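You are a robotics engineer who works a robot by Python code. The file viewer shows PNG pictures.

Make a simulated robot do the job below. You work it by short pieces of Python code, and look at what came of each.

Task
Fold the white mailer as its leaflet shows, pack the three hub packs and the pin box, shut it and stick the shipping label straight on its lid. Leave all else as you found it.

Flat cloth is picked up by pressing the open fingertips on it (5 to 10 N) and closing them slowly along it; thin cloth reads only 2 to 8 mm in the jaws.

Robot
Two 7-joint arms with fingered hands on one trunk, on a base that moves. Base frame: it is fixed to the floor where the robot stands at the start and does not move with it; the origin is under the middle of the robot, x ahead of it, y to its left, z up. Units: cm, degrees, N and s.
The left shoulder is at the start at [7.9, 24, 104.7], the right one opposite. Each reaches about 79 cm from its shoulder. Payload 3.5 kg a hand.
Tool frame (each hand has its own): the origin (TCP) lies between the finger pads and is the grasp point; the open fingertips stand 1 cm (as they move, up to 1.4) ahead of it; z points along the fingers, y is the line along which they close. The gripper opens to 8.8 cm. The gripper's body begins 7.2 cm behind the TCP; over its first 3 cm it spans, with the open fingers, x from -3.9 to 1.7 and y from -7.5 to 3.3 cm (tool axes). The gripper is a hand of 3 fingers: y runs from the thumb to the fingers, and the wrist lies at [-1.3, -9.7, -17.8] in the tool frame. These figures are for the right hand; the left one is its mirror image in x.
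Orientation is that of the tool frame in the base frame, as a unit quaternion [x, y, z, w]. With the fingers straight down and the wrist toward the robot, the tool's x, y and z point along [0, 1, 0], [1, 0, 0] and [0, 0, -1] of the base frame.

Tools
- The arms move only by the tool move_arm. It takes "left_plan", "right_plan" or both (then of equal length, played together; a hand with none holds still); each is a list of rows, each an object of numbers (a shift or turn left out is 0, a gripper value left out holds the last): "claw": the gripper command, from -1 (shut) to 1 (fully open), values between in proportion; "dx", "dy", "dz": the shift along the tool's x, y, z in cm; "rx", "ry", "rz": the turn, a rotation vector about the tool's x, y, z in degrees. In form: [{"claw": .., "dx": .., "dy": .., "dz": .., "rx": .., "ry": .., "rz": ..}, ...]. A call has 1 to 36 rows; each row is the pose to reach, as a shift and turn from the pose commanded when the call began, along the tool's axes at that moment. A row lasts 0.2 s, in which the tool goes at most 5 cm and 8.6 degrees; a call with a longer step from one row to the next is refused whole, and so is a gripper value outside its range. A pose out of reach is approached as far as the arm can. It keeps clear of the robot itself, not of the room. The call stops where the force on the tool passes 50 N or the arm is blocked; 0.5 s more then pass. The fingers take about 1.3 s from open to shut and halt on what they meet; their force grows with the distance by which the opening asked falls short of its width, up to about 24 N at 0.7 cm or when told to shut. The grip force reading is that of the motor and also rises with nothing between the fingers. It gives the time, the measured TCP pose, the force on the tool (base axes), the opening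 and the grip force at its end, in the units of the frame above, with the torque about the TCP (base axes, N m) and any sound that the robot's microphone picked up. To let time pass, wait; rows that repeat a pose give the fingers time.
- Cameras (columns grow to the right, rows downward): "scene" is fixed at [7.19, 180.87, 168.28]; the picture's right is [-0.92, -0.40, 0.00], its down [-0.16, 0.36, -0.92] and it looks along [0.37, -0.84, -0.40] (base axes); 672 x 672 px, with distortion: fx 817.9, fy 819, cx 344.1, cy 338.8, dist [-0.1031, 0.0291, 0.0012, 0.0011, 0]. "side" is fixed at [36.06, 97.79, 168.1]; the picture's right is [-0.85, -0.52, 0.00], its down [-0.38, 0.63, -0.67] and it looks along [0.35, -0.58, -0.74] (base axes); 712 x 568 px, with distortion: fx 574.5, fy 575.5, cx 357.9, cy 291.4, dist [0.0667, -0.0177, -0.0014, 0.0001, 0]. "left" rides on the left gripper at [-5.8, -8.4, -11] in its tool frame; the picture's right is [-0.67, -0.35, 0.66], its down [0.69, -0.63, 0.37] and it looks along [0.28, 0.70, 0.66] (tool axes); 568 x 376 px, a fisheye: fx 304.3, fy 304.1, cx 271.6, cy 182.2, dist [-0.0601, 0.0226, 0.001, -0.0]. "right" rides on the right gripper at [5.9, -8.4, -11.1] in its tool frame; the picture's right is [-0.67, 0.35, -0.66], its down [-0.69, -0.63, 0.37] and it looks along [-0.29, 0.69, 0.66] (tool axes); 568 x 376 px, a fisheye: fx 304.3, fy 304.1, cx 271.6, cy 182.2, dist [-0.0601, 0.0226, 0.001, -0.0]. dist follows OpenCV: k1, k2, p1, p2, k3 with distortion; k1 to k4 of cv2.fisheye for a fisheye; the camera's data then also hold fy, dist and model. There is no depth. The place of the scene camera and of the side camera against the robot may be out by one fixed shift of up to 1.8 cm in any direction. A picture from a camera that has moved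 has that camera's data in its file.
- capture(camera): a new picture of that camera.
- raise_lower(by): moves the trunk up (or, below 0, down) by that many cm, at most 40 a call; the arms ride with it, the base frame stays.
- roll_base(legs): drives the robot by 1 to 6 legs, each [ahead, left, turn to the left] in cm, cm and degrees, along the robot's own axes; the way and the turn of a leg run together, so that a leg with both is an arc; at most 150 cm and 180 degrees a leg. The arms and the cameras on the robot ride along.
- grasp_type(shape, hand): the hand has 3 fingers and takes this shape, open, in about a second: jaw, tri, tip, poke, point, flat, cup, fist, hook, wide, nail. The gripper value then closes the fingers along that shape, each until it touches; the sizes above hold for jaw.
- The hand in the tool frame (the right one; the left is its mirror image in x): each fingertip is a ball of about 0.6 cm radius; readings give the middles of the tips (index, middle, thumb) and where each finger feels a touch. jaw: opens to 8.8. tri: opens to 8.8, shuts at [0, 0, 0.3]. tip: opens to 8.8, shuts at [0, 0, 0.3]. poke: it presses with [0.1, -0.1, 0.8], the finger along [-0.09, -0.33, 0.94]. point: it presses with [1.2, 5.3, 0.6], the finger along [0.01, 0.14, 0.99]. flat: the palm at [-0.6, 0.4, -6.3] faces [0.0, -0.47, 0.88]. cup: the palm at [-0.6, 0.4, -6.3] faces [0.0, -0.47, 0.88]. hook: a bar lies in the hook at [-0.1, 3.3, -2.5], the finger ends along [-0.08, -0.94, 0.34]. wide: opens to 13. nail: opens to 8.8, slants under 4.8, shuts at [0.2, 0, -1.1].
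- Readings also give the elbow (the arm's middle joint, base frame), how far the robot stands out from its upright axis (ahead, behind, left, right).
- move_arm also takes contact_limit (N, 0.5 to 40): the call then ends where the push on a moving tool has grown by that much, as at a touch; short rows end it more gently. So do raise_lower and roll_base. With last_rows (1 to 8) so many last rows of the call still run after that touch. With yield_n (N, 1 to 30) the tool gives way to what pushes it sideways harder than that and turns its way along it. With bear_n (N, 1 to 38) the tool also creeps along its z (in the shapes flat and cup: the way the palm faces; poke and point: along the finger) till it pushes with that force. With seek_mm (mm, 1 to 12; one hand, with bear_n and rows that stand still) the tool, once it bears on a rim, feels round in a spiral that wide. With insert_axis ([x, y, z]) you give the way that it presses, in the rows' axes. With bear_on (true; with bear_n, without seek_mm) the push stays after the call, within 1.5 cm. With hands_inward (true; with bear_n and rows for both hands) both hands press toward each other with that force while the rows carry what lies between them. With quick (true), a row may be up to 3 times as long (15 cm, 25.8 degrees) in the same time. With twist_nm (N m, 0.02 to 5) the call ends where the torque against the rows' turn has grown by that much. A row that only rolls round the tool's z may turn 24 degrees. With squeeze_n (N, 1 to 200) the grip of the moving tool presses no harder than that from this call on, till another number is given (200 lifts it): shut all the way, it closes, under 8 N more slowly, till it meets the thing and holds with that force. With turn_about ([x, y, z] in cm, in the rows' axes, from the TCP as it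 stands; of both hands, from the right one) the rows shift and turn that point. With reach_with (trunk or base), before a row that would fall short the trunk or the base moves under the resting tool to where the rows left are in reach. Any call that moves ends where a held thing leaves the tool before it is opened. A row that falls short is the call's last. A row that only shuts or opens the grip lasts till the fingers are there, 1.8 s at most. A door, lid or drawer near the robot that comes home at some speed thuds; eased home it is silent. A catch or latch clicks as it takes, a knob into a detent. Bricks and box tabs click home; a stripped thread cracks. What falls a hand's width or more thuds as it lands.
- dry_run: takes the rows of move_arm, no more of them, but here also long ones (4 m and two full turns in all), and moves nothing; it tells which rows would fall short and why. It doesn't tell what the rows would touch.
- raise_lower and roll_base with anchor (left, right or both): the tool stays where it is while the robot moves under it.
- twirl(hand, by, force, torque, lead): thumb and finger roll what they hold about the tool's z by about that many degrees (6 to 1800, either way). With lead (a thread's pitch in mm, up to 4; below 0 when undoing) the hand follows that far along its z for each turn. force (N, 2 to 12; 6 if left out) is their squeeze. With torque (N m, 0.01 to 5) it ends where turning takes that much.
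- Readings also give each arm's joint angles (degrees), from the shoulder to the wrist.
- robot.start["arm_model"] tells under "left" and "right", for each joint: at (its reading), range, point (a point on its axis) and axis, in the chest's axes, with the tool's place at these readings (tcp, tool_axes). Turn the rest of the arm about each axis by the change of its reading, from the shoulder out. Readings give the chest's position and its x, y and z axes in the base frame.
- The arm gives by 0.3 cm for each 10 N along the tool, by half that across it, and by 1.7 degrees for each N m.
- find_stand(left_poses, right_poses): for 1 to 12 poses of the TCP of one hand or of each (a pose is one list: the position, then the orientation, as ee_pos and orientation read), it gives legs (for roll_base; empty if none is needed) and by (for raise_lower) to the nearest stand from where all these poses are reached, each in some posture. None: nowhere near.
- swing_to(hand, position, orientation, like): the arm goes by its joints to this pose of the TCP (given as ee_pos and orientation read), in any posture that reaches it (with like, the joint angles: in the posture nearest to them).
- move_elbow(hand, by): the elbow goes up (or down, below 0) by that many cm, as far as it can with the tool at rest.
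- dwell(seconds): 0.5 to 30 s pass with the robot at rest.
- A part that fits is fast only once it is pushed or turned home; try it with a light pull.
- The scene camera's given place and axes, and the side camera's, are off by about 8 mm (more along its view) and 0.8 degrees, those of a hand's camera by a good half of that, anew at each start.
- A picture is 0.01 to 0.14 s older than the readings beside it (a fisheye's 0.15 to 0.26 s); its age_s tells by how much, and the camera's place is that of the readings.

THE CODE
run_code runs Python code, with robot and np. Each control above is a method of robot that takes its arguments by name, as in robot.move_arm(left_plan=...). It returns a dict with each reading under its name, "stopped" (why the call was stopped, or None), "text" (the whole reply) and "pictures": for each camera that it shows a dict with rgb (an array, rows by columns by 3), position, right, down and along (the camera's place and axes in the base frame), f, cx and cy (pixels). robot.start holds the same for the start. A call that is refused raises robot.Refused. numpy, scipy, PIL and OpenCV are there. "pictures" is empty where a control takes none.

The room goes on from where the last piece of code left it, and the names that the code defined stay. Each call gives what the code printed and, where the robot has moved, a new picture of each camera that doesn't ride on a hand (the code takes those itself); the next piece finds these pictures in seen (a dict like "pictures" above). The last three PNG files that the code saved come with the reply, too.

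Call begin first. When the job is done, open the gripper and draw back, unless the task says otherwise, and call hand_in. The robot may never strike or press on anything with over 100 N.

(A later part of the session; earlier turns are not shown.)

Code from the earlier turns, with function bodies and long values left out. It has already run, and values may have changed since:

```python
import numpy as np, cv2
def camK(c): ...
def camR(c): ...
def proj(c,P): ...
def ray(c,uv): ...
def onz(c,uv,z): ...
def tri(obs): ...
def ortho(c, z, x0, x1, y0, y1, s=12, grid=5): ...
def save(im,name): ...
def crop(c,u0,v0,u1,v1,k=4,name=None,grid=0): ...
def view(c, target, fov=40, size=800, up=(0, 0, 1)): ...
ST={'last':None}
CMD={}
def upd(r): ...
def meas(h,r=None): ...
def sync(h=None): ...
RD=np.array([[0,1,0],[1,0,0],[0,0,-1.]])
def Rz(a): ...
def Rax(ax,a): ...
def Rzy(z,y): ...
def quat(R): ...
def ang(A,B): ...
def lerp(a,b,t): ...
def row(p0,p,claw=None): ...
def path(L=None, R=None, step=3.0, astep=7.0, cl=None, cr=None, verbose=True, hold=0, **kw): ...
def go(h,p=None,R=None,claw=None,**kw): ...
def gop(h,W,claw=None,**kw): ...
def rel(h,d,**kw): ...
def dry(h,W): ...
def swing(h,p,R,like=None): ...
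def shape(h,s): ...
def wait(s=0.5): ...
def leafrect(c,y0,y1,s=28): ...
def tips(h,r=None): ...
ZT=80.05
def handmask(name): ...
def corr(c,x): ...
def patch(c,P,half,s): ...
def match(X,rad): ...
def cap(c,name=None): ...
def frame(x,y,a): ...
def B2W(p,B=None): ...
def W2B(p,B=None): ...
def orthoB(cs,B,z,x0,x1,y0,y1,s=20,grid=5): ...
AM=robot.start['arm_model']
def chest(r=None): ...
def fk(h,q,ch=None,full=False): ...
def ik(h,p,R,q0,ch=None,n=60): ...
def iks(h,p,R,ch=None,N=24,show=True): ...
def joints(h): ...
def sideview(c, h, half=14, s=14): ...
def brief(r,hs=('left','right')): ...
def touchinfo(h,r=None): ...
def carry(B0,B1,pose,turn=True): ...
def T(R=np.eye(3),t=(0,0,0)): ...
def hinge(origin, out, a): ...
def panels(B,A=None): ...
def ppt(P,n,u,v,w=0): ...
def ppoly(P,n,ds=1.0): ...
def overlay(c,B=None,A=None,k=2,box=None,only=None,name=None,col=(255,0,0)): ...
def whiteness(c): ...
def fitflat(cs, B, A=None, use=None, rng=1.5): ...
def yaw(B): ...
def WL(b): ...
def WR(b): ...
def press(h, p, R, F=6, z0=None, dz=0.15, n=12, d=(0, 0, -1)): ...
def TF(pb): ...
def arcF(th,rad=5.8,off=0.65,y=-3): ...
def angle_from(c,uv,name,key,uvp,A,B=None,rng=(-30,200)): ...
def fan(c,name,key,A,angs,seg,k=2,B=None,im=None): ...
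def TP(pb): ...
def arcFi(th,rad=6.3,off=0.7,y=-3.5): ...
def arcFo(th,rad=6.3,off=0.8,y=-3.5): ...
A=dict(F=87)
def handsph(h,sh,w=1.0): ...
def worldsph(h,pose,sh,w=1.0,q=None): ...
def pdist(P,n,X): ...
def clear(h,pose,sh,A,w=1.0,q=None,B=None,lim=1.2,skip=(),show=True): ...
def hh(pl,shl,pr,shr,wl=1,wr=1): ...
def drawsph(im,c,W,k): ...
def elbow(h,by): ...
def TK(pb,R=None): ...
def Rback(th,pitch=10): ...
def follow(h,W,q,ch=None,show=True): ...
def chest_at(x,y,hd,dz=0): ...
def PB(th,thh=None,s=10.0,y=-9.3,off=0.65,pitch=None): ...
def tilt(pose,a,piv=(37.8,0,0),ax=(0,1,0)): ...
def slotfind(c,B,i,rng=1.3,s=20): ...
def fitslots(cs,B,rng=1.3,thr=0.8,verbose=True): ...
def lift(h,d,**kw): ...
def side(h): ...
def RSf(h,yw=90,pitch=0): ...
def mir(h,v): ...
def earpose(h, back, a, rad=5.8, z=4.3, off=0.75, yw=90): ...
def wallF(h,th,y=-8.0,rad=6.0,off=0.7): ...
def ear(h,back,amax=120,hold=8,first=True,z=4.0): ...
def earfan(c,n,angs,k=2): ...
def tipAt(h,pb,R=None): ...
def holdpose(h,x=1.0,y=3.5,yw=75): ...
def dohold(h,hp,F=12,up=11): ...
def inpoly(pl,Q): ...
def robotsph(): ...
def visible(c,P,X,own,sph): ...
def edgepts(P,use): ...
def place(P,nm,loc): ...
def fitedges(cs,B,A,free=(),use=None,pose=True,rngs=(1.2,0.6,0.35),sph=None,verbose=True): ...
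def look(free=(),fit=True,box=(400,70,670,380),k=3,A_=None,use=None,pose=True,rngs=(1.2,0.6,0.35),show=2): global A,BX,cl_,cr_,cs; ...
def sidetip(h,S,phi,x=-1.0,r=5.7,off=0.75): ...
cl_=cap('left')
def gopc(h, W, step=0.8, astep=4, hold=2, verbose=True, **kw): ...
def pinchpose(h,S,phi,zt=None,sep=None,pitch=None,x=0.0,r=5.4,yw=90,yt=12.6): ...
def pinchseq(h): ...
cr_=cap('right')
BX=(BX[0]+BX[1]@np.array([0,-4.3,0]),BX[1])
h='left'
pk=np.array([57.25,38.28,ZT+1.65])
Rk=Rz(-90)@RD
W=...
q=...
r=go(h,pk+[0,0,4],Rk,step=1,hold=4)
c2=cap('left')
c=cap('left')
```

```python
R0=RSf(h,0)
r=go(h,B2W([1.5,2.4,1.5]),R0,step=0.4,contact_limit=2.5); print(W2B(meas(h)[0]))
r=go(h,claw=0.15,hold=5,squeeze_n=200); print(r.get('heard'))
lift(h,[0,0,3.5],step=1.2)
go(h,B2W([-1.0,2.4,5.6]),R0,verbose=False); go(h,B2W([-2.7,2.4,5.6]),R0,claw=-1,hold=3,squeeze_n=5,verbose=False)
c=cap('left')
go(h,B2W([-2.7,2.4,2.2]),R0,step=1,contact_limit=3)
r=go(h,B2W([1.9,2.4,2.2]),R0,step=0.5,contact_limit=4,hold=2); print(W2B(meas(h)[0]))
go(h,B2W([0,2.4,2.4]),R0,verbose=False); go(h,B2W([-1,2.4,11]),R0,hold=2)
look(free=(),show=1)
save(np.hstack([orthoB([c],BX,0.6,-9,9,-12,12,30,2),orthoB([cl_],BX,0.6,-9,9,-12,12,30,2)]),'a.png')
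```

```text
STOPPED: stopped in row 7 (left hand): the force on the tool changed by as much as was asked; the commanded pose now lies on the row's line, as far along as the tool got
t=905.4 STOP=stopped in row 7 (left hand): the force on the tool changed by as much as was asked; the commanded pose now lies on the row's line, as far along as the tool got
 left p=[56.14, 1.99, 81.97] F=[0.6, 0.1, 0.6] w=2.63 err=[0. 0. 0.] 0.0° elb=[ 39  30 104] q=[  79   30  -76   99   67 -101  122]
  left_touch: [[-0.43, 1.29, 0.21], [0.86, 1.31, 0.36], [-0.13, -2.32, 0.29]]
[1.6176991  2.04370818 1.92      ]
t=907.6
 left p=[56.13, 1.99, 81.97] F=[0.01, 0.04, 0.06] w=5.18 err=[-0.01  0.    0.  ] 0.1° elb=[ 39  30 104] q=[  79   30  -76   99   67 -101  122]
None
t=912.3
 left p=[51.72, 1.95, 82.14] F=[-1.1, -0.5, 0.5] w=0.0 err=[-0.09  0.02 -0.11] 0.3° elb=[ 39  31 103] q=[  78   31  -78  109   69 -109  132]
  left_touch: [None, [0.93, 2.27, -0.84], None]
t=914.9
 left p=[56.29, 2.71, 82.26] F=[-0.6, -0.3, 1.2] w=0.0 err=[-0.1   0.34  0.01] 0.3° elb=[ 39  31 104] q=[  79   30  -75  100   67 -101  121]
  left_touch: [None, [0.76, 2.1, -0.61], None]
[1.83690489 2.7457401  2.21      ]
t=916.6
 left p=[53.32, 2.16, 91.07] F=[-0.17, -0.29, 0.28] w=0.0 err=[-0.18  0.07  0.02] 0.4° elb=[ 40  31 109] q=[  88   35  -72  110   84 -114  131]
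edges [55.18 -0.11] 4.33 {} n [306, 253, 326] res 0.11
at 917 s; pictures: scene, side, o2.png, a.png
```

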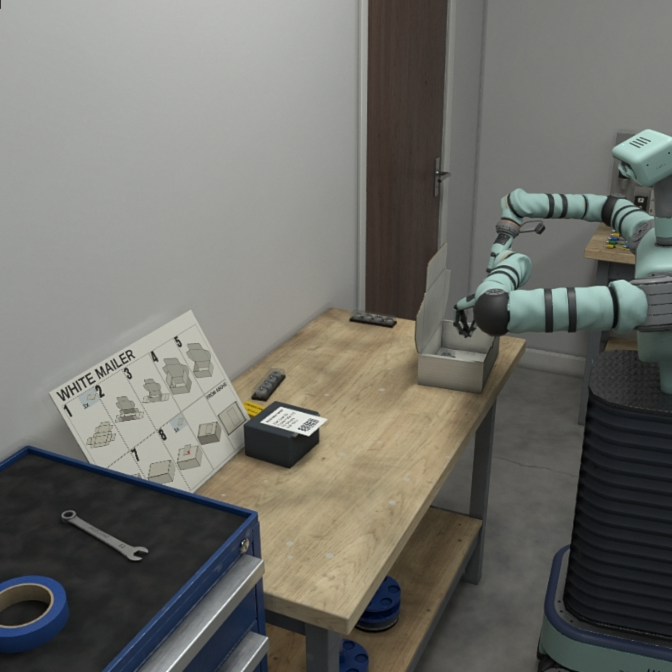

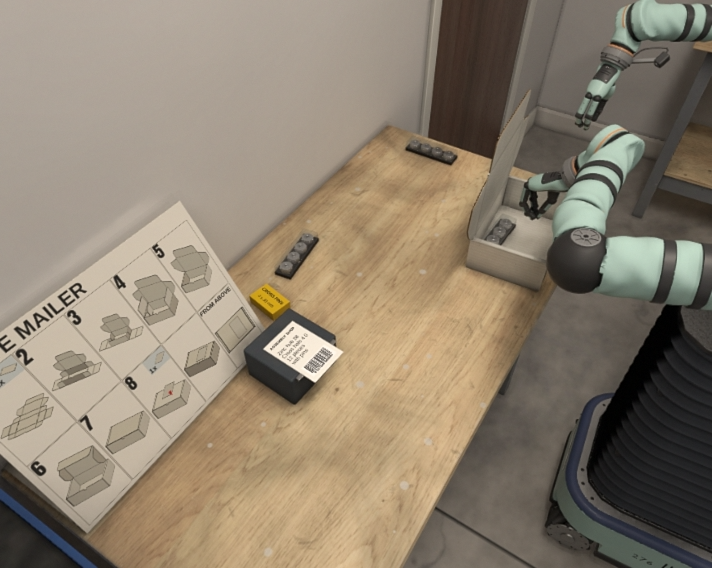

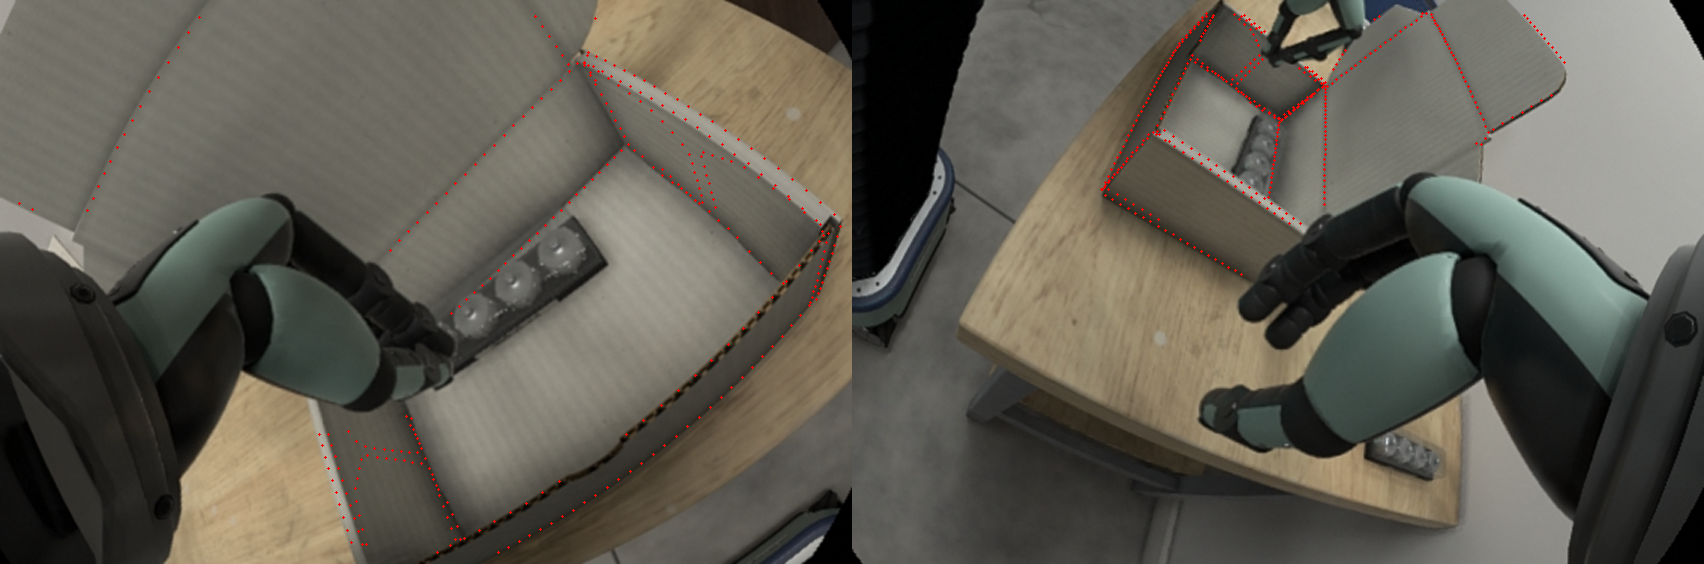

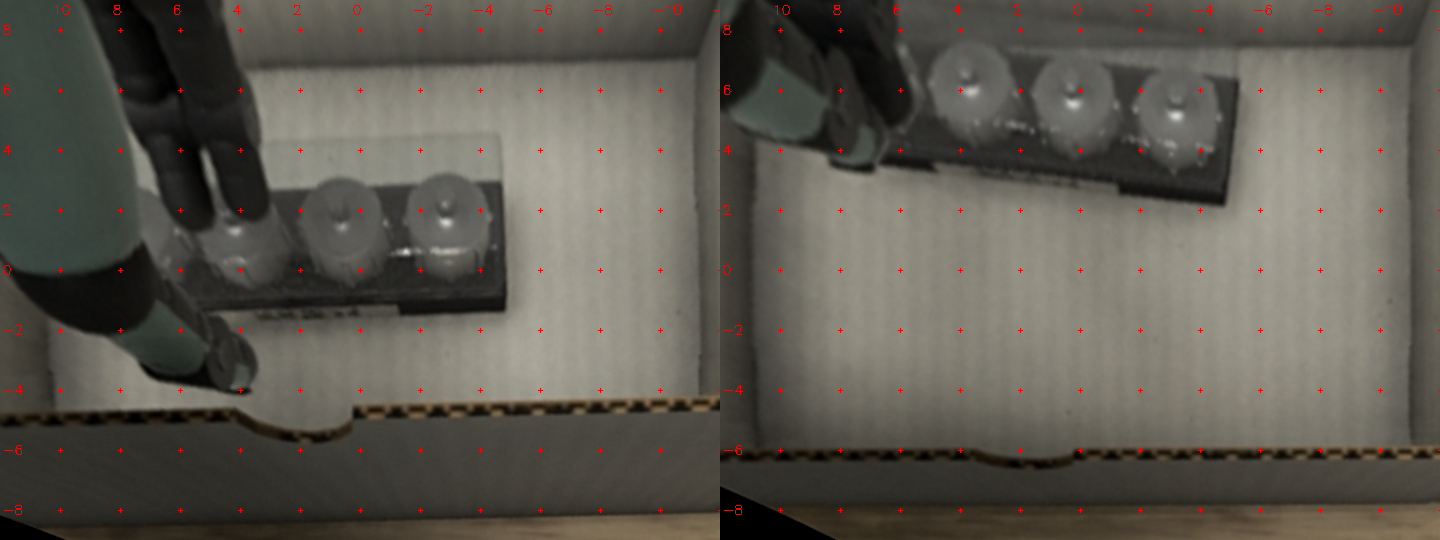

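```python
R0=RSf(h,0)
gop(h,[(B2W([-1.2,-3.6,6]),R0),(B2W([-1.2,-3.6,2.2]),R0)],step=1.5,verbose=False)
r=go(h,B2W([1.45,-3.6,2.2]),R0,step=0.4,contact_limit=2.5,hold=2); print(W2B(meas(h)[0]))
go(h,B2W([0,-3.0,2.4]),R0,verbose=False); go(h,B2W([-1,5,13]),R0,hold=2)
look(free=(),show=0)
save(orthoB([cl_],BX,0.6,-9,9,-12,12,30,2),'a.png')
# reach for the far things
def tryb(base,zs,poses,q0=None):
    for z in zs:
        ch=chest_at(*base,z)
        out=[]
        for hh_,p,R in poses:
            s=iks(hh_,p,R,ch,N=8,show=False)
            s=[o for o in s if o[0][4]>0 and o[0][5]<0] or s
            out.append((s[0][0].round(0).tolist(),round(s[0][1]),s[0][2][3].round(0).tolist()) if s else None)
        print(base,z); [print('   ',o) for o in out]
```

```text
t=920.8
 left p=[56.84, -3.38, 82.25] F=[-0.12, -0.19, -0.09] w=0.0 err=[-0.06  0.21  0.  ] 0.5° elb=[ 40  25 104] q=[  83   20  -76   89   68 -101  121]
  left_touch: [None, [0.92, 2.28, -0.63], None]
[ 1.40629257 -3.38812131  2.2       ]
t=923.0
 left p=[53.68, 4.82, 92.74] F=[0.0, 0.3, 0.36] w=0.0 err=[-0.13  0.02 -0.31] 0.4° elb=[ 39  34 110] q=[  89   40  -70  113   86 -112  127]
edges [55.19 -0.06] 4.25 {} n [287, 233, 311] res 0.11
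(x, y, hd, dz=0)
at 923 s; pictures: scene, side, a.png
```

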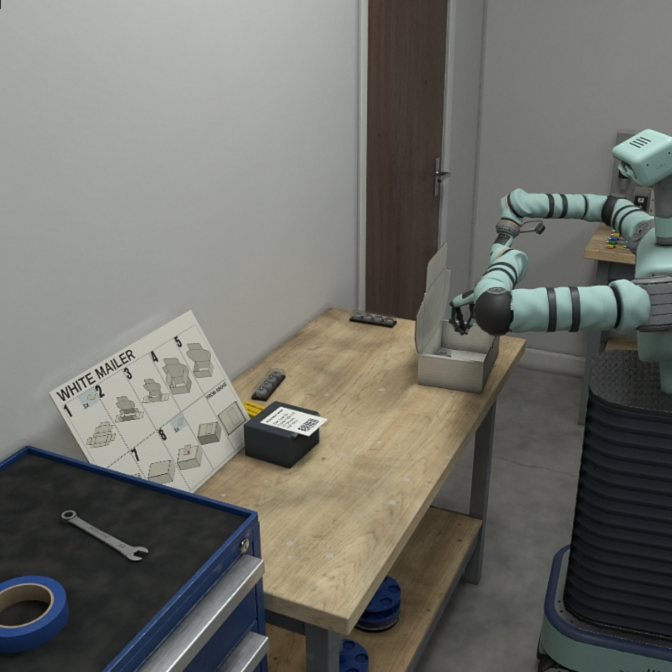

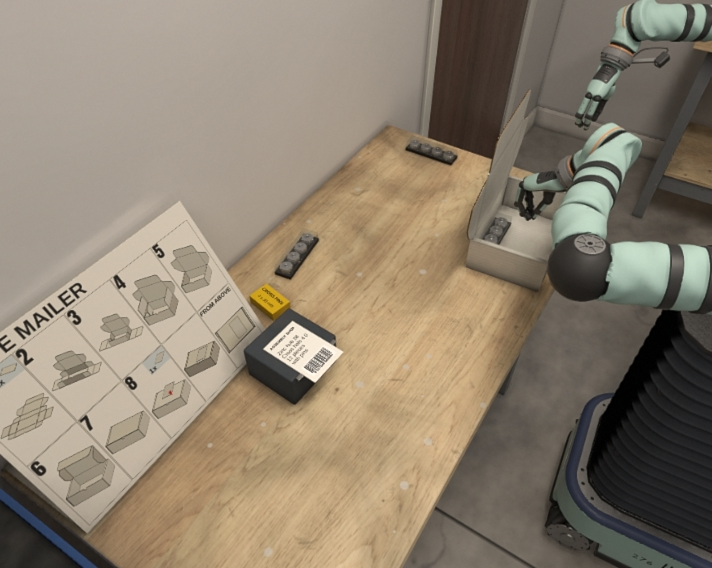

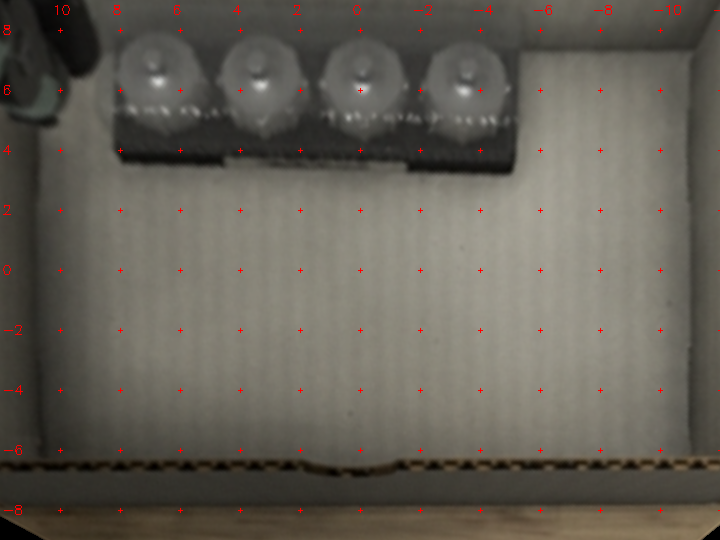

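```python
def tryb(base,zs,poses):
    for z in zs:
        ch=chest_at(*base,z)
        print(base,z,ch[0].round(0))
        for hh_,p,R in poses:
            s=iks(hh_,np.array(p,float),R,ch,N=8,show=False)
            s=[o for o in s if o[0][4]>0 and o[0][5]<0] or s
            print('    ',(s[0][0].round(0).tolist(),round(s[0][1]),s[0][2][3].round(0).tolist()) if s else None)
poses=[('left',(92.5,28.5,81.6),Rz(6)@RD),('left',(92.5,28.5,81.6),Rz(6)@Rax([0,1,0],-10)@RD),('left',(89,42.5,81.6),RD),('right',(87.5,-20,81.6),Rz(90)@RD),('right',(87.5,-20,81.6),Rax([0,1,0],-35)@Rz(90)@RD)]
tryb((12,0,0),[0,-10],poses)
r=robot.find_stand(left_poses=[[92.5,28.5,81.6]+quat(Rz(6)@RD),[89,42.5,81.6]+quat(RD)]); print(r['text'])
r=robot.find_stand(right_poses=[[87.5,-20,81.6]+quat(Rax([0,1,0],-35)@Rz(90)@RD)]); print(r['text'])
print(ST['last']['stands out'],ST['last']['robot x, y, heading'],ST['last']['chest position'],ST['last']['trunk travel left (down, up)'])
cs=cap('side'); save(ortho(cs,ZT+1,70,104,-30,62,14,5),'a.png')
```

```text
(12, 0, 0) 0 [ 15.   0. 111.]
     None
     None
     None
     None
     None
(12, 0, 0) -10 [ 19.   0. 101.]
     ([92.0, 19.0, 36.0, 28.0, 5.0, -76.0, 17.0], 26, [54.0, 25.0, 97.0])
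     ([81.0, 14.0, 30.0, 50.0, 12.0, -76.0, 17.0], 37, [52.0, 24.0, 90.0])
     ([87.0, 33.0, 37.0, 28.0, 24.0, -80.0, -2.0], 26, [53.0, 33.0, 96.0])
     None
     ([101.0, -1.0, 92.0, 58.0, 11.0, -111.0, -100.0], 22, [53.0, -15.0, 96.0])
legs: [[15.0, 7.5, 0.0], [0.0, 0.0, -15.0]]
by: -10.0
legs: [[15.0, 0.0, 0.0]]
by: -10.0
[53.6, 25.2, 37.5, 58.5] [4.06, -1.39, 4.1] [6.96, -1.02, 111.46] [-19.4, 26.0]
at 923 s; pictures: scene, side, a.png
```

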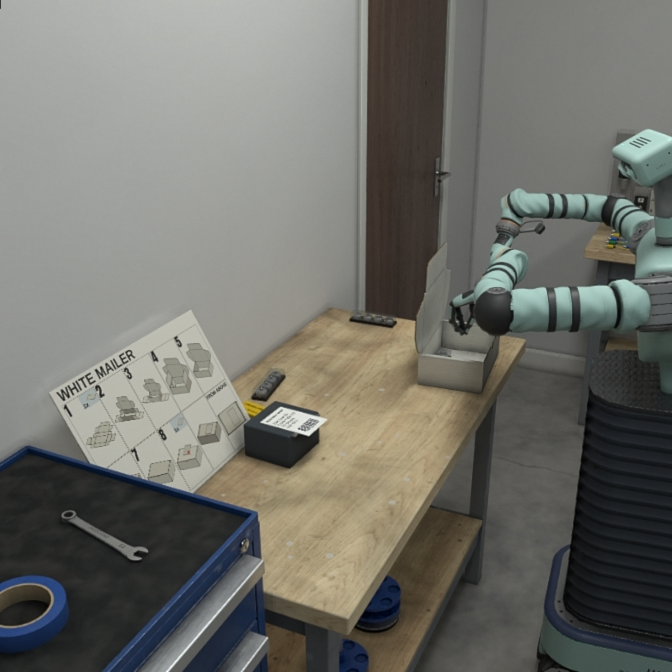

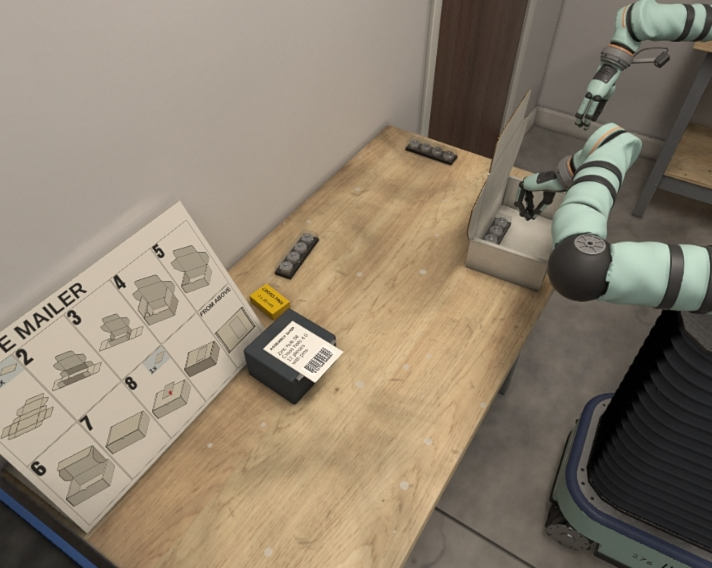

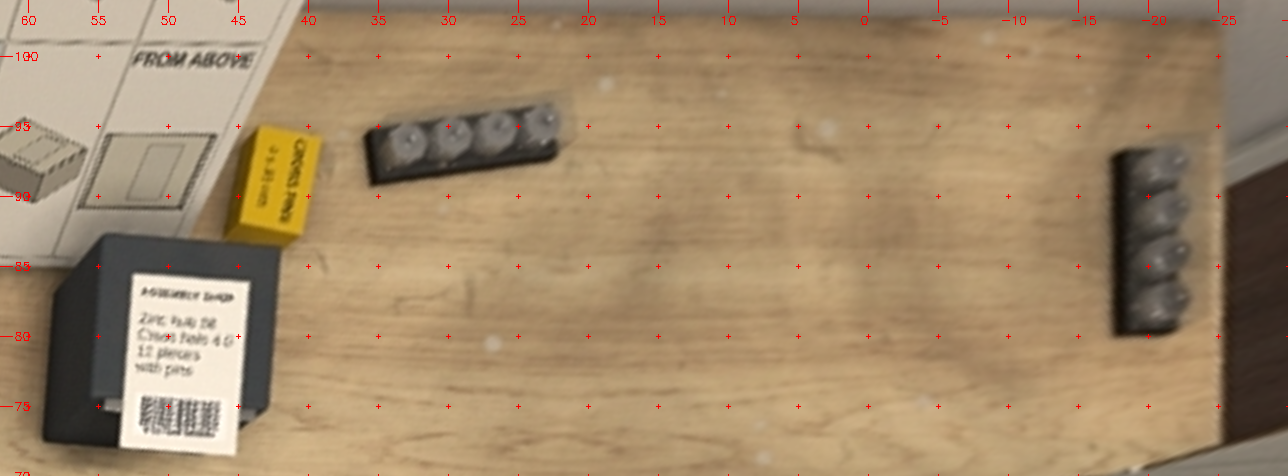

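```python
print(robot.start.get('stands out'),robot.start.get('chest position'))
sc=cap('scene')
im=cv2.resize(sc['rgb'],None,fx=2,fy=2,interpolation=cv2.INTER_CUBIC)
b=ST['last']['robot x, y, heading']
for X,col in [(20,(255,0,0)),(25,(0,255,0)),(30,(0,0,255))]:
    for z in range(0,101,5):
        for y in (-15,15):
            p=np.array([b[0],b[1],0])+Rz(b[2])@[X,y,z]; q=proj(sc,p); cv2.circle(im,(int(q[0]*2),int(q[1]*2)),2,col,-1)
save(im[500:,700:],'a.png')
im=cv2.resize(cs['rgb'],None,fx=3,fy=3,interpolation=cv2.INTER_CUBIC)
for X,col in [(20,(255,0,0)),(25,(0,255,0)),(30,(0,0,255))]:
    for z in range(0,101,5):
        for y in (-15,15):
            p=np.array([b[0],b[1],0])+Rz(b[2])@[X,y,z]; q=proj(cs,p); cv2.circle(im,(int(q[0]*3),int(q[1]*3)),2,col,-1)
save(im[600:,1300:],'b.png')
c=cr_; save(np.hstack([ortho(c,z,-5,50,-45,30,7,5) for z in (25,80)]),'c.png')
```

```text
[50.6, 23.7, 60.5, 58.9] [5.08, 0.01, 105.15]
at 923 s; pictures: a.png, b.png, c.png
```

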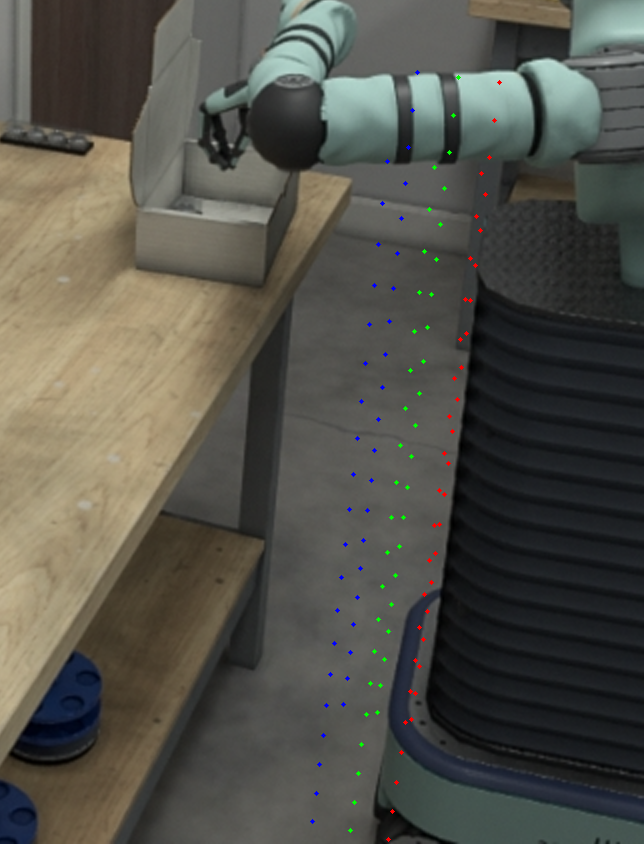

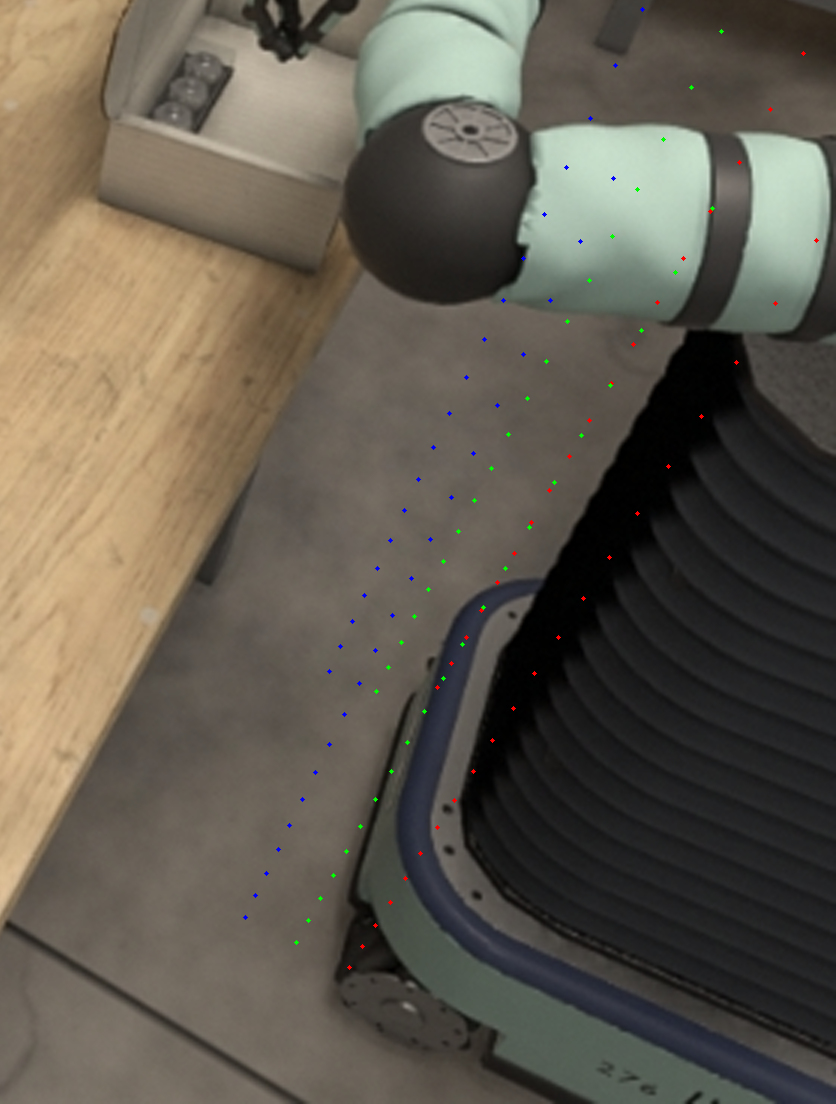

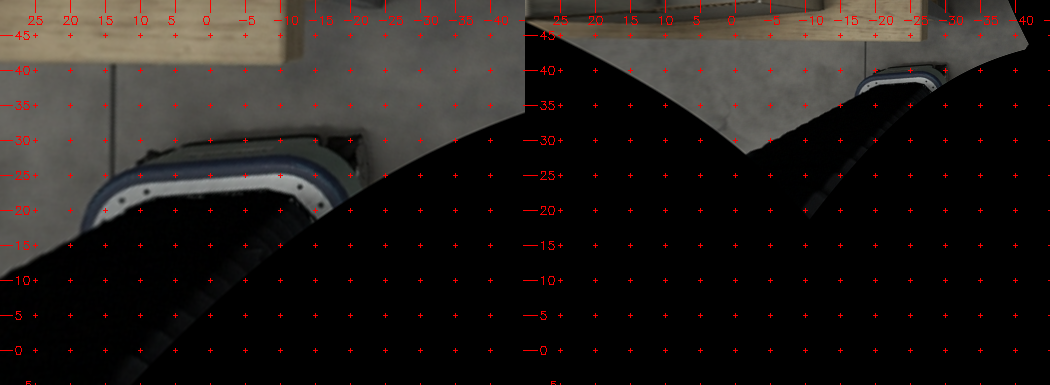

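```python
def seqik(h,W,q,ch,A_=None,w=0.6,sh='jaw',n=4):
    prev=None
    for p,R in W:
        p=np.array(p,float)
        for t in (np.arange(1,n+1)/n if prev else [1]):
            pp=lerp(prev,(p,R),t) if prev else (p,R)
            q,e,pts=ik(h,pp[0],pp[1],q,ch,n=25)
        prev=(p,R); lim=np.array(AM[h]['range'])
        S,N=worldsph(h,(p,R),sh,w); arm=np.array([np.r_[pts[3]*(1-t)+pts[5]*t,4.9-0.8*t] for t in np.linspace(0,1,8)]+[np.r_[pts[1]*(1-t)+pts[3]*t,5.2] for t in np.linspace(0,1,6)])
        P=panels(BX,A_ or A); dmin=lambda X:min((float((pdist(P,k,X[:,:3])-X[:,3]).min()),k) for k in P)
        a,b=dmin(S),dmin(arm)
        print(p.round(1),q.round(0),'e %.1f'%e,'mg %.0f'%np.minimum(q-lim[:,0],lim[:,1]-q).min(),'elb',pts[3].round(0),'hand %.1f %s arm %.1f %s'%(a+b))
    return q
print(AM['right']['range'])
for tl,dz in [(20,-8),(25,-5),(15,-12)]:
    R3=Rax([0,1,0],-tl)@Rz(90)@RD; ch=chest_at(17,-8,0,dz); print(tl,dz,ch[0].round(1))
    q=seqik('right',[((64,-37,96),Rz(70)@RD),((78,-28,93),R3),((86.7,-19.6,88),R3),((86.7,-19.6,81.7),R3)],joints('right'),ch)
R3=Rax([0,1,0],-20)@Rz(90)@RD
Rp=BX[1]@Rz(-90)@R3
seqik('right',[((55,-30,95),R3),(B2W([-2,-18,14]),Rz(45)@Rp),(B2W([-0.3,2.3,13]),Rp),(B2W([-0.3,2.3,2]),Rp)],joints('right'),chest())
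```

```text
[[-66.0, 170.0], [-23.0, 147.0], [-147.0, 147.0], [2.0, 144.0], [-164.0, 164.0], [-164.0, 164.0], [-172.0, 172.0]]
20 -8 [ 22.9  -7.8 103.5]
[ 64. -37.  96.] [ 55.  95. -20. 110. 148. -86. -11.] e 0.0 mg 16 elb [ 38. -60. 107.] hand 15.1 WR arm 25.9 SR
[ 78. -28.  93.] [ 72.  59. -26.  91. 123. -96. -27.] e 0.0 mg 41 elb [ 51. -51.  98.] hand 12.8 WR arm 20.5 WR
[ 86.7 -19.6  88. ] [ 81.  36. -28.  63. 107. -93. -38.] e 0.0 mg 57 elb [ 57. -40.  96.] hand 15.6 WR arm 13.8 WR
[ 86.7 -19.6  81.7] [ 74.  32. -24.  62. 100. -90. -44.] e 0.0 mg 55 elb [ 56. -39.  92.] hand 15.9 WR arm 13.2 WR
25 -5 [ 21.8  -7.8 106.5]
[ 64. -37.  96.] [ 52.  91. -24. 110. 143. -83. -14.] e 0.0 mg 21 elb [ 37. -60. 108.] hand 15.1 WR arm 28.2 SR
[ 78. -28.  93.] [ 64.  57. -25.  93. 115. -88. -34.] e 0.0 mg 49 elb [ 49. -51.  99.] hand 12.4 WR arm 19.8 WR
[ 86.7 -19.6  88. ] [ 75.  35. -28.  64. 101. -85. -45.] e 0.0 mg 58 elb [ 55. -40.  97.] hand 15.0 WR arm 13.3 WR
[ 86.7 -19.6  81.7] [ 69.  30. -24.  61.  94. -82. -52.] e 0.0 mg 53 elb [ 54. -39.  93.] hand 15.5 WR arm 12.5 WR
15 -12 [24.4 -7.8 99.5]
[ 64. -37.  96.] [ 58.  98. -14. 110. 154. -91.  -6.] e 0.0 mg 10 elb [ 38. -60. 104.] hand 15.1 WR arm 23.1 SR
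[ 78. -28.  93.] [  81.   62.  -27.   88.  133. -104.  -19.] e 0.0 mg 31 elb [ 53. -51.  97.] hand 13.3 WR arm 20.9 WR
[ 86.7 -19.6  88. ] [  89.   39.  -29.   62.  116. -102.  -30.] e 0.0 mg 48 elb [ 59. -40.  95.] hand 16.2 WR arm 14.5 WR
[ 86.7 -19.6  81.7] [ 82.  35. -25.  63. 108. -98. -34.] e 0.0 mg 56 elb [ 58. -40.  90.] hand 16.4 WR arm 14.1 WR
[ 55. -30.  95.] [ 34.  85. -18. 107. 132. -72. -49.] e 0.0 mg 32 elb [ 25. -53. 109.] hand 11.2 WR arm 24.8 WR
[ 54.5 -18.2  94. ] [ 58.  73. -41. 129.  79. -82.  42.] e 0.0 mg 15 elb [ 32. -48. 108.] hand 5.2 WR arm 18.3 U
[54.7  2.2 93. ] [ 109.   28.  -90.   99.  100. -114.  126.] e 0.0 mg 45 elb [ 44. -21. 118.] hand 2.0 D arm 12.8 U
[54.7  2.2 82. ] [  98.   22.  -96.   93.   85. -108.  128.] e 0.0 mg 44 elb [ 45. -20. 111.] hand 0.8 B arm 7.2 F
at 923 s; pictures: none, as the robot has not moved
```

```python
def drive(x,y,hd,**kw):
    b=ST['last']['robot x, y, heading']; d=Rz(-b[2])@np.array([x-b[0],y-b[1],0])
    t=hd-b[2]
    legs=[[float(d[0]),float(d[1]),0.0]]+([[0.0,0.0,float(t)]] if abs(t)>0.3 else [])
    r=upd(robot.roll_base(legs=legs,**kw)); sync(); print('base',r['robot x, y, heading'],r['stopped'],r.get('heard'),'L',r['left_ee_pos'],'R',r['right_ee_pos']); return r
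def trunk(by,**kw):
    r=upd(robot.raise_lower(by=float(by),**kw)); sync(); print('chest',r['chest position'],r['stopped'],'L',r['left_ee_pos'],r['left_elbow'],'R',r['right_ee_pos'],r['right_elbow']); return r
gop('left',[(B2W([-3,12,17]),RSf('left',25)),((46,36,101),Rz(-45)@RD)],claw=0.45,squeeze_n=200)
go('right',(51,-30,101),Rz(70)@RD,claw=0.45)
drive(16.5,-8,0)
trunk(-8)
R3=Rax([0,1,0],-15)@Rz(90)@RD
h='right'; V3=[]
for p in [(78,-30,93),(86,-26,91),(86,-20,89)]:
    go(h,p,R3,hold=2); V3.append(cap(h))
save(np.hstack([ortho(c,ZT+0.3,76,97,-27,-12,30,2) for c in V3]),'b.png')
```

```text
t=926.5
 left p=[46.01, 36.27, 100.86] F=[-0.2, 0.5, -0.4] w=6.48 err=[ 0.01  0.27 -0.14] 0.5° elb=[ 12  52 121] q=[ 46 109 -33 114 141 -60 -14]
t=927.4
 right p=[50.74, -29.95, 101.23] F=[-1.0, -0.4, 0.5] w=6.57 err=[-0.26  0.05  0.23] 0.8° elb=[ 23 -53 117] q=[ 47  99 -28 110 146 -75 -21]
base [16.81, -7.7, -0.4] None None L [61.34, 26.22, 100.94] R [61.0, -40.33, 101.44]
chest [23.09, -7.88, 102.63] None L [61.44, 26.19, 93.13] [28.93, 42.0, 117.23] R [61.07, -40.2, 93.37] [30.61, -58.55, 115.7]
t=933.4
 right p=[77.96, -30.32, 92.97] F=[0.19, 0.11, -0.02] w=6.61 err=[-0.04 -0.32 -0.03] 0.3° elb=[ 51 -52  99] q=[ 77  64 -31  86 133 -98 -29]
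t=934.8
 right p=[85.83, -26.06, 90.81] F=[0.18, -0.17, 0.29] w=6.61 err=[-0.17 -0.06 -0.19] 0.3° elb=[ 56 -44 100] q=[ 88  47 -36  60 125 -99 -38]
t=936.5
 right p=[85.76, -20.06, 88.73] F=[0.28, -0.04, 0.31] w=6.61 err=[-0.24 -0.06 -0.27] 0.3° elb=[ 57 -42  98] q=[ 88  42 -38  62 119 -94 -35]
at 937 s; pictures: scene, side, b.png
```

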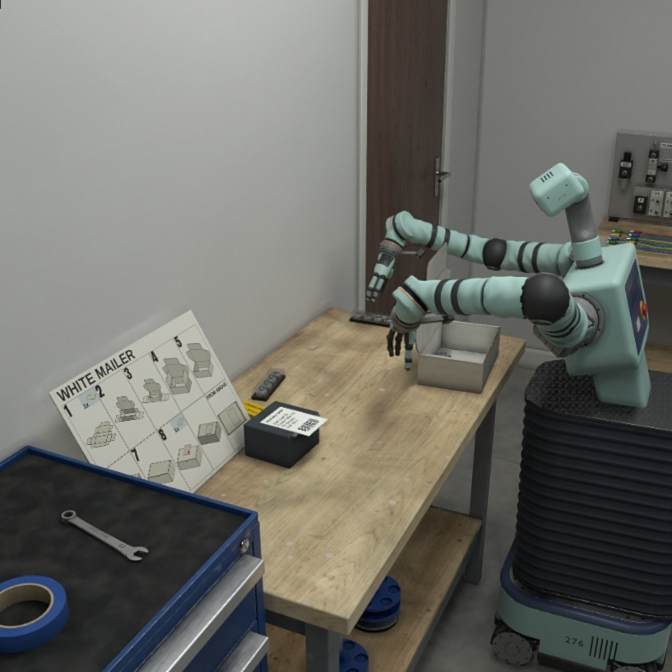

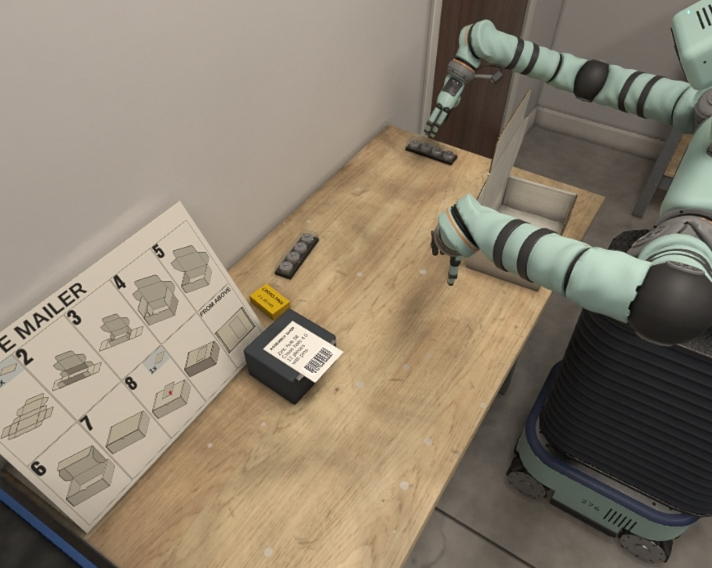

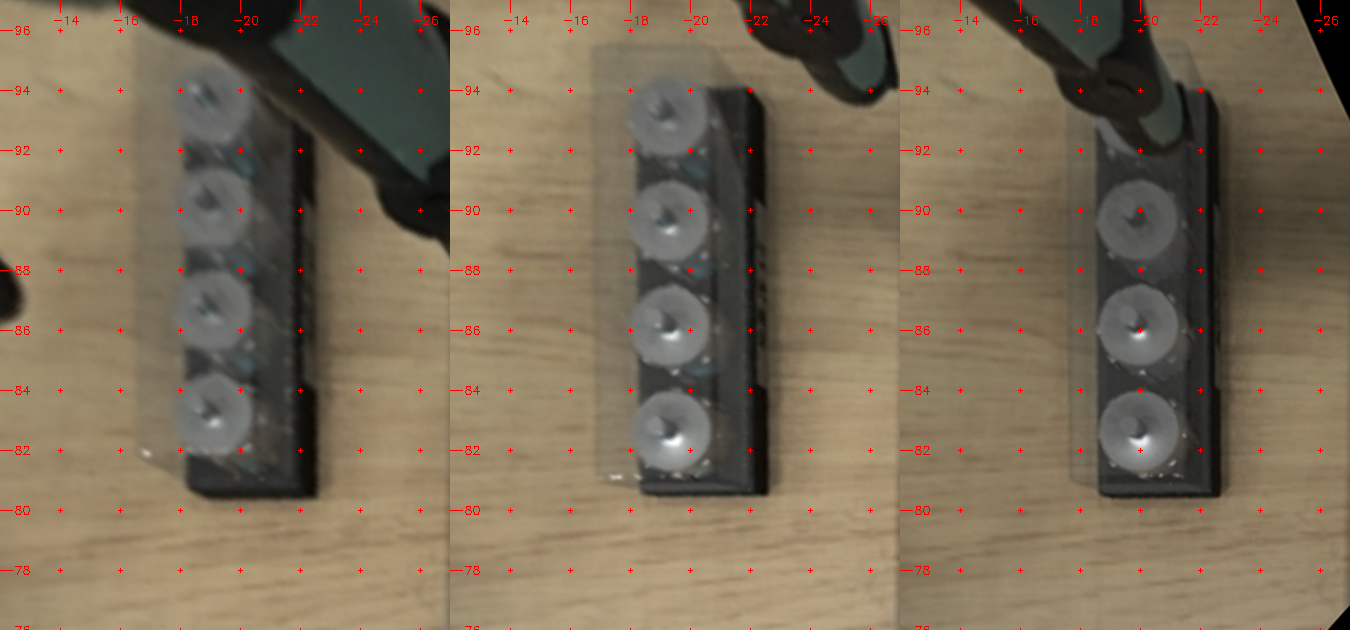

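```python
pk=np.array([87.15,-20.55,ZT+1.7])
go(h,pk+[0,0,3],R3,hold=3); e=meas(h)[0]-CMD[h][0]; 
go(h,pk-[e[0],e[1],0],R3,step=1,contact_limit=5,hold=1)
r=go(h,claw=-1,hold=5,squeeze_n=16); print(r['right_finger_force']); gz=meas(h)[0][2]-ZT; print(gz)
r=rel(h,[0,0,4],step=1,hold=4)
cap(h,'a.png');
```

```text
t=937.6
 right p=[86.91, -20.74, 84.48] F=[0.53, -0.18, 0.12] w=6.61 err=[-0.24 -0.19 -0.27] 0.3° elb=[ 57 -41  96] q=[ 85  39 -37  57 116 -90 -42]
t=939.4
 right p=[87.4, -20.6, 81.71] F=[-0.4, -0.3, -0.5] w=6.61 err=[ 0.01 -0.24 -0.04] 0.3° elb=[ 57 -40  95] q=[ 83  37 -37  55 114 -88 -46]
t=942.5
 right p=[87.39, -20.62, 81.71] F=[0.17, 0.29, 0.0] w=2.89 err=[-0.   -0.26 -0.04] 0.3° elb=[ 57 -40  95] q=[ 83  37 -37  55 114 -88 -46]
  right_touch: [[0.54, 1.73, 0.4], [-0.92, 1.65, 0.29], [0.07, -1.81, 0.26]]
15.8
1.6599999999999966
t=944.2
 right p=[87.36, -20.48, 85.71] F=[0.07, -0.25, -1.35] w=2.86 err=[-0.03 -0.12 -0.04] 0.3° elb=[ 57 -40  97] q=[ 86  38 -36  56 116 -92 -41]
  right_touch: [[0.53, 1.71, 0.41], [-0.85, 1.7, 0.32], [-0.01, -1.88, 0.16]]
at 944 s; pictures: scene, side, a.png
```

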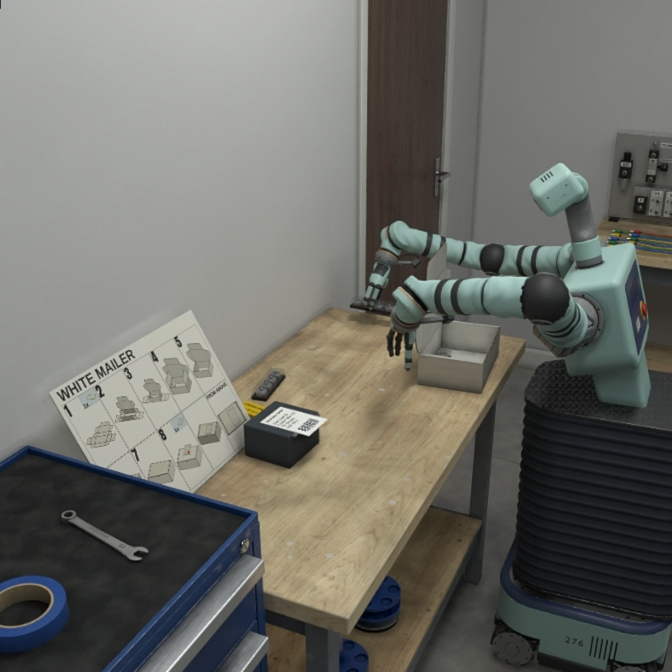

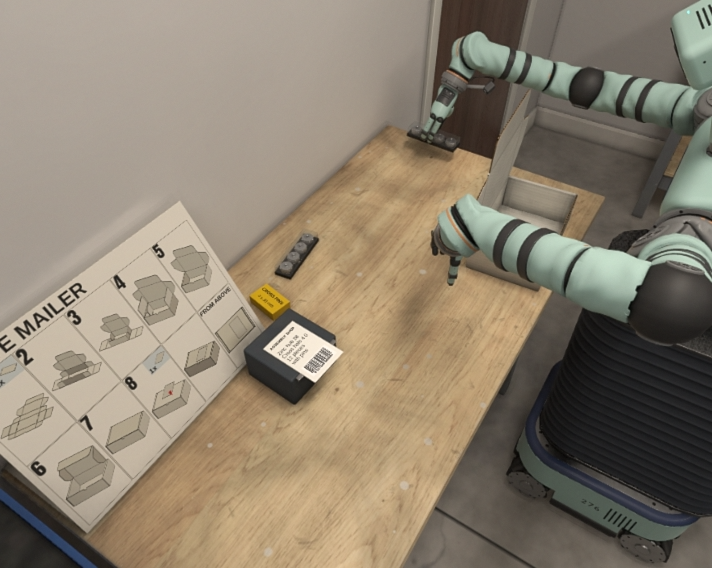

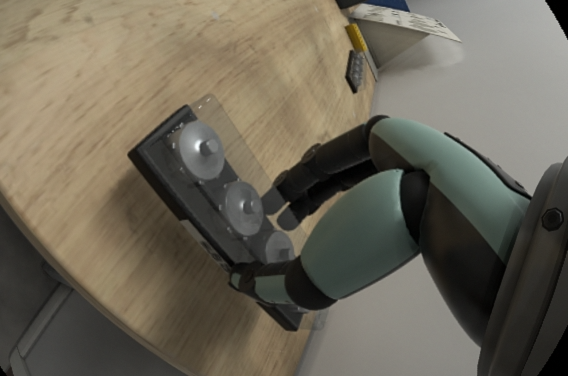

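```python
Rp=BX[1]@Rz(-90+0.3)@R3
Wr=[((84,-27,94),R3),((66,-32,96),R3),((54,-27,96),Rz(-30)@R3),(B2W([-2.5,-14,14]),Rz(35)@Rp),(B2W([-0.5,2.3,13]),Rp),(B2W([-0.3,2.3,2]),Rp)]
for b,dz in [((16.8,-7.7,-0.4),8),((10,-4,0),8),((5,0,3),8)]:
    print(b,dz); seqik('right',Wr,joints('right'),chest_at(*b,dz),w=0.4)
```

```text
(16.8, -7.7, -0.4) 8
[ 84. -27.  94.] [ 77.  40. -30.  54. 118. -98. -45.] e 0.0 mg 46 elb [ 53. -43. 105.] hand 18.1 WR arm 19.6 WR
[ 66. -32.  96.] [ 48.  69. -18. 109. 128. -92. -26.] e 0.0 mg 35 elb [ 40. -57. 103.] hand 10.0 WR arm 23.9 WR
[ 54. -27.  96.] [ 41.  84. -17. 142.  97. -77.  33.] e 6.5 mg 2 elb [ 35. -60. 109.] hand 8.9 WR arm 23.0 WR
[ 53.7 -14.2  94. ] [  88.   51.  -67.  142.   88. -114.  105.] e 4.0 mg 2 elb [ 53. -45. 111.] hand 4.9 SR arm 14.2 U
[54.5  2.2 93. ] [ 133.   11.  -97.  105.  112. -100.  143.] e 0.0 mg 29 elb [ 51. -19. 125.] hand 2.7 D arm 12.1 U
[54.7  2.2 82. ] [ 119.    2. -105.  100.   98. -100.  149.] e 0.0 mg 23 elb [ 53. -17. 116.] hand 0.8 B arm 7.6 F
(10, -4, 0) 8
[ 84. -27.  94.] [  96.   29.  -24.    4.  110. -100.  -74.] e 3.2 mg 2 elb [ 50. -31. 113.] hand 18.1 WR arm 15.4 WR
[ 66. -32.  96.] [ 168.  145.  113.    4.  162. -162. -166.] e 114.4 mg 2 elb [ 13. -54. 102.] hand 10.0 WR arm 36.5 SR
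[ 54. -27.  96.] [ 168.  145.  117.    4.  162. -162. -144.] e 112.2 mg 2 elb [ 13. -54. 102.] hand 8.9 WR arm 36.5 SR
[ 53.7 -14.2  94. ] [ 168.  145.  116.    4.  162. -162. -139.] e 124.7 mg 2 elb [ 13. -54. 102.] hand 4.9 SR arm 36.5 SR
[54.5  2.2 93. ] [ 168.  145.  115.    4.  162. -162. -125.] e 144.7 mg 2 elb [ 13. -54. 102.] hand 2.7 D arm 36.5 SR
[54.7  2.2 82. ] [ 168.  145.  114.    4.  162. -162. -117.] e 145.8 mg 2 elb [ 13. -54. 102.] hand 0.8 B arm 36.5 SR
(5, 0, 3) 8
[ 84. -27.  94.] [  95.   35.  -25.    4.  112. -101.  -76.] e 8.0 mg 2 elb [ 46. -27. 113.] hand 18.1 WR arm 14.2 WR
[ 66. -32.  96.] [  57.   56.   -7.   72.  129. -117.  -37.] e 0.0 mg 35 elb [ 36. -43. 102.] hand 10.0 WR arm 23.6 WR
[ 54. -27.  96.] [ 31.  77.  -4. 122. 107. -82.   4.] e 0.0 mg 22 elb [ 25. -51. 105.] hand 8.9 WR arm 23.4 WR
[ 53.7 -14.2  94. ] [ 64.  66. -43. 132.  83. -96.  63.] e 0.0 mg 12 elb [ 36. -45. 106.] hand 4.9 SR arm 16.5 U
[54.5  2.2 93. ] [ 111.   33.  -89.  106.   99. -111.  129.] e 0.0 mg 38 elb [ 45. -23. 118.] hand 2.7 D arm 13.0 U
[54.7  2.2 82. ] [  98.   26.  -94.  101.   82. -106.  130.] e 0.0 mg 42 elb [ 46. -22. 110.] hand 0.8 B arm 7.6 F
at 944 s; pictures: none, as the robot has not moved
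```

```python
gop(h,[((84,-28,90),R3),((69,-37,90),R3)],step=2.5)
trunk(8); drive(4.5,0,3)
look(free=(),show=0)
Rp=BX[1]@Rz(-90+0.3)@R3
gop(h,[((55,-25,96),Rz(-25)@R3),(B2W([-2.5,-14,14.5]),Rz(35)@Rp),(B2W([-1,2.3,13]),Rp)],step=2,astep=5,hold=2)
look(free=(),show=1)
save(orthoB([cr_],BX,0.6,-9,9,-12,12,30,2),'a.png')
```

```text
t=946.9
 right p=[68.79, -37.33, 89.81] F=[-0.6, 0.6, -1.1] w=2.85 err=[-0.21 -0.33 -0.19] 0.4° elb=[ 40 -59 100] q=[ 51  82 -17 105 139 -88 -37]
  right_touch: [[0.55, 1.68, 0.41], [-0.92, 1.67, 0.25], [0.07, -1.95, 0.16]]
chest [19.62, -7.78, 111.69] None L [61.56, 26.14, 100.76] [28.89, 44.24, 120.61] R [69.1, -37.1, 97.69] [39.66, -57.79, 107.86]
base [4.52, 0.08, 3.3] None None L [46.69, 36.52, 100.83] R [58.17, -26.21, 97.85]
edges [55.27 -0.16] 4.08 {} n [340, 257, 366] res 0.11
t=955.3
 right p=[54.12, 2.07, 93.06] F=[0.49, -0.2, -1.39] w=2.86 err=[0.01 0.01 0.01] 0.3° elb=[ 44 -24 110] q=[  92   29  -71  105   96 -133  130]
  right_touch: [[0.52, 1.67, 0.38], [-0.97, 1.7, 0.3], [0.0, -1.89, 0.23]]
edges [55.21 -0.23] 4.46 {} n [282, 235, 215] res 0.09
at 955 s; pictures: scene, side, o2.png, a.png
```

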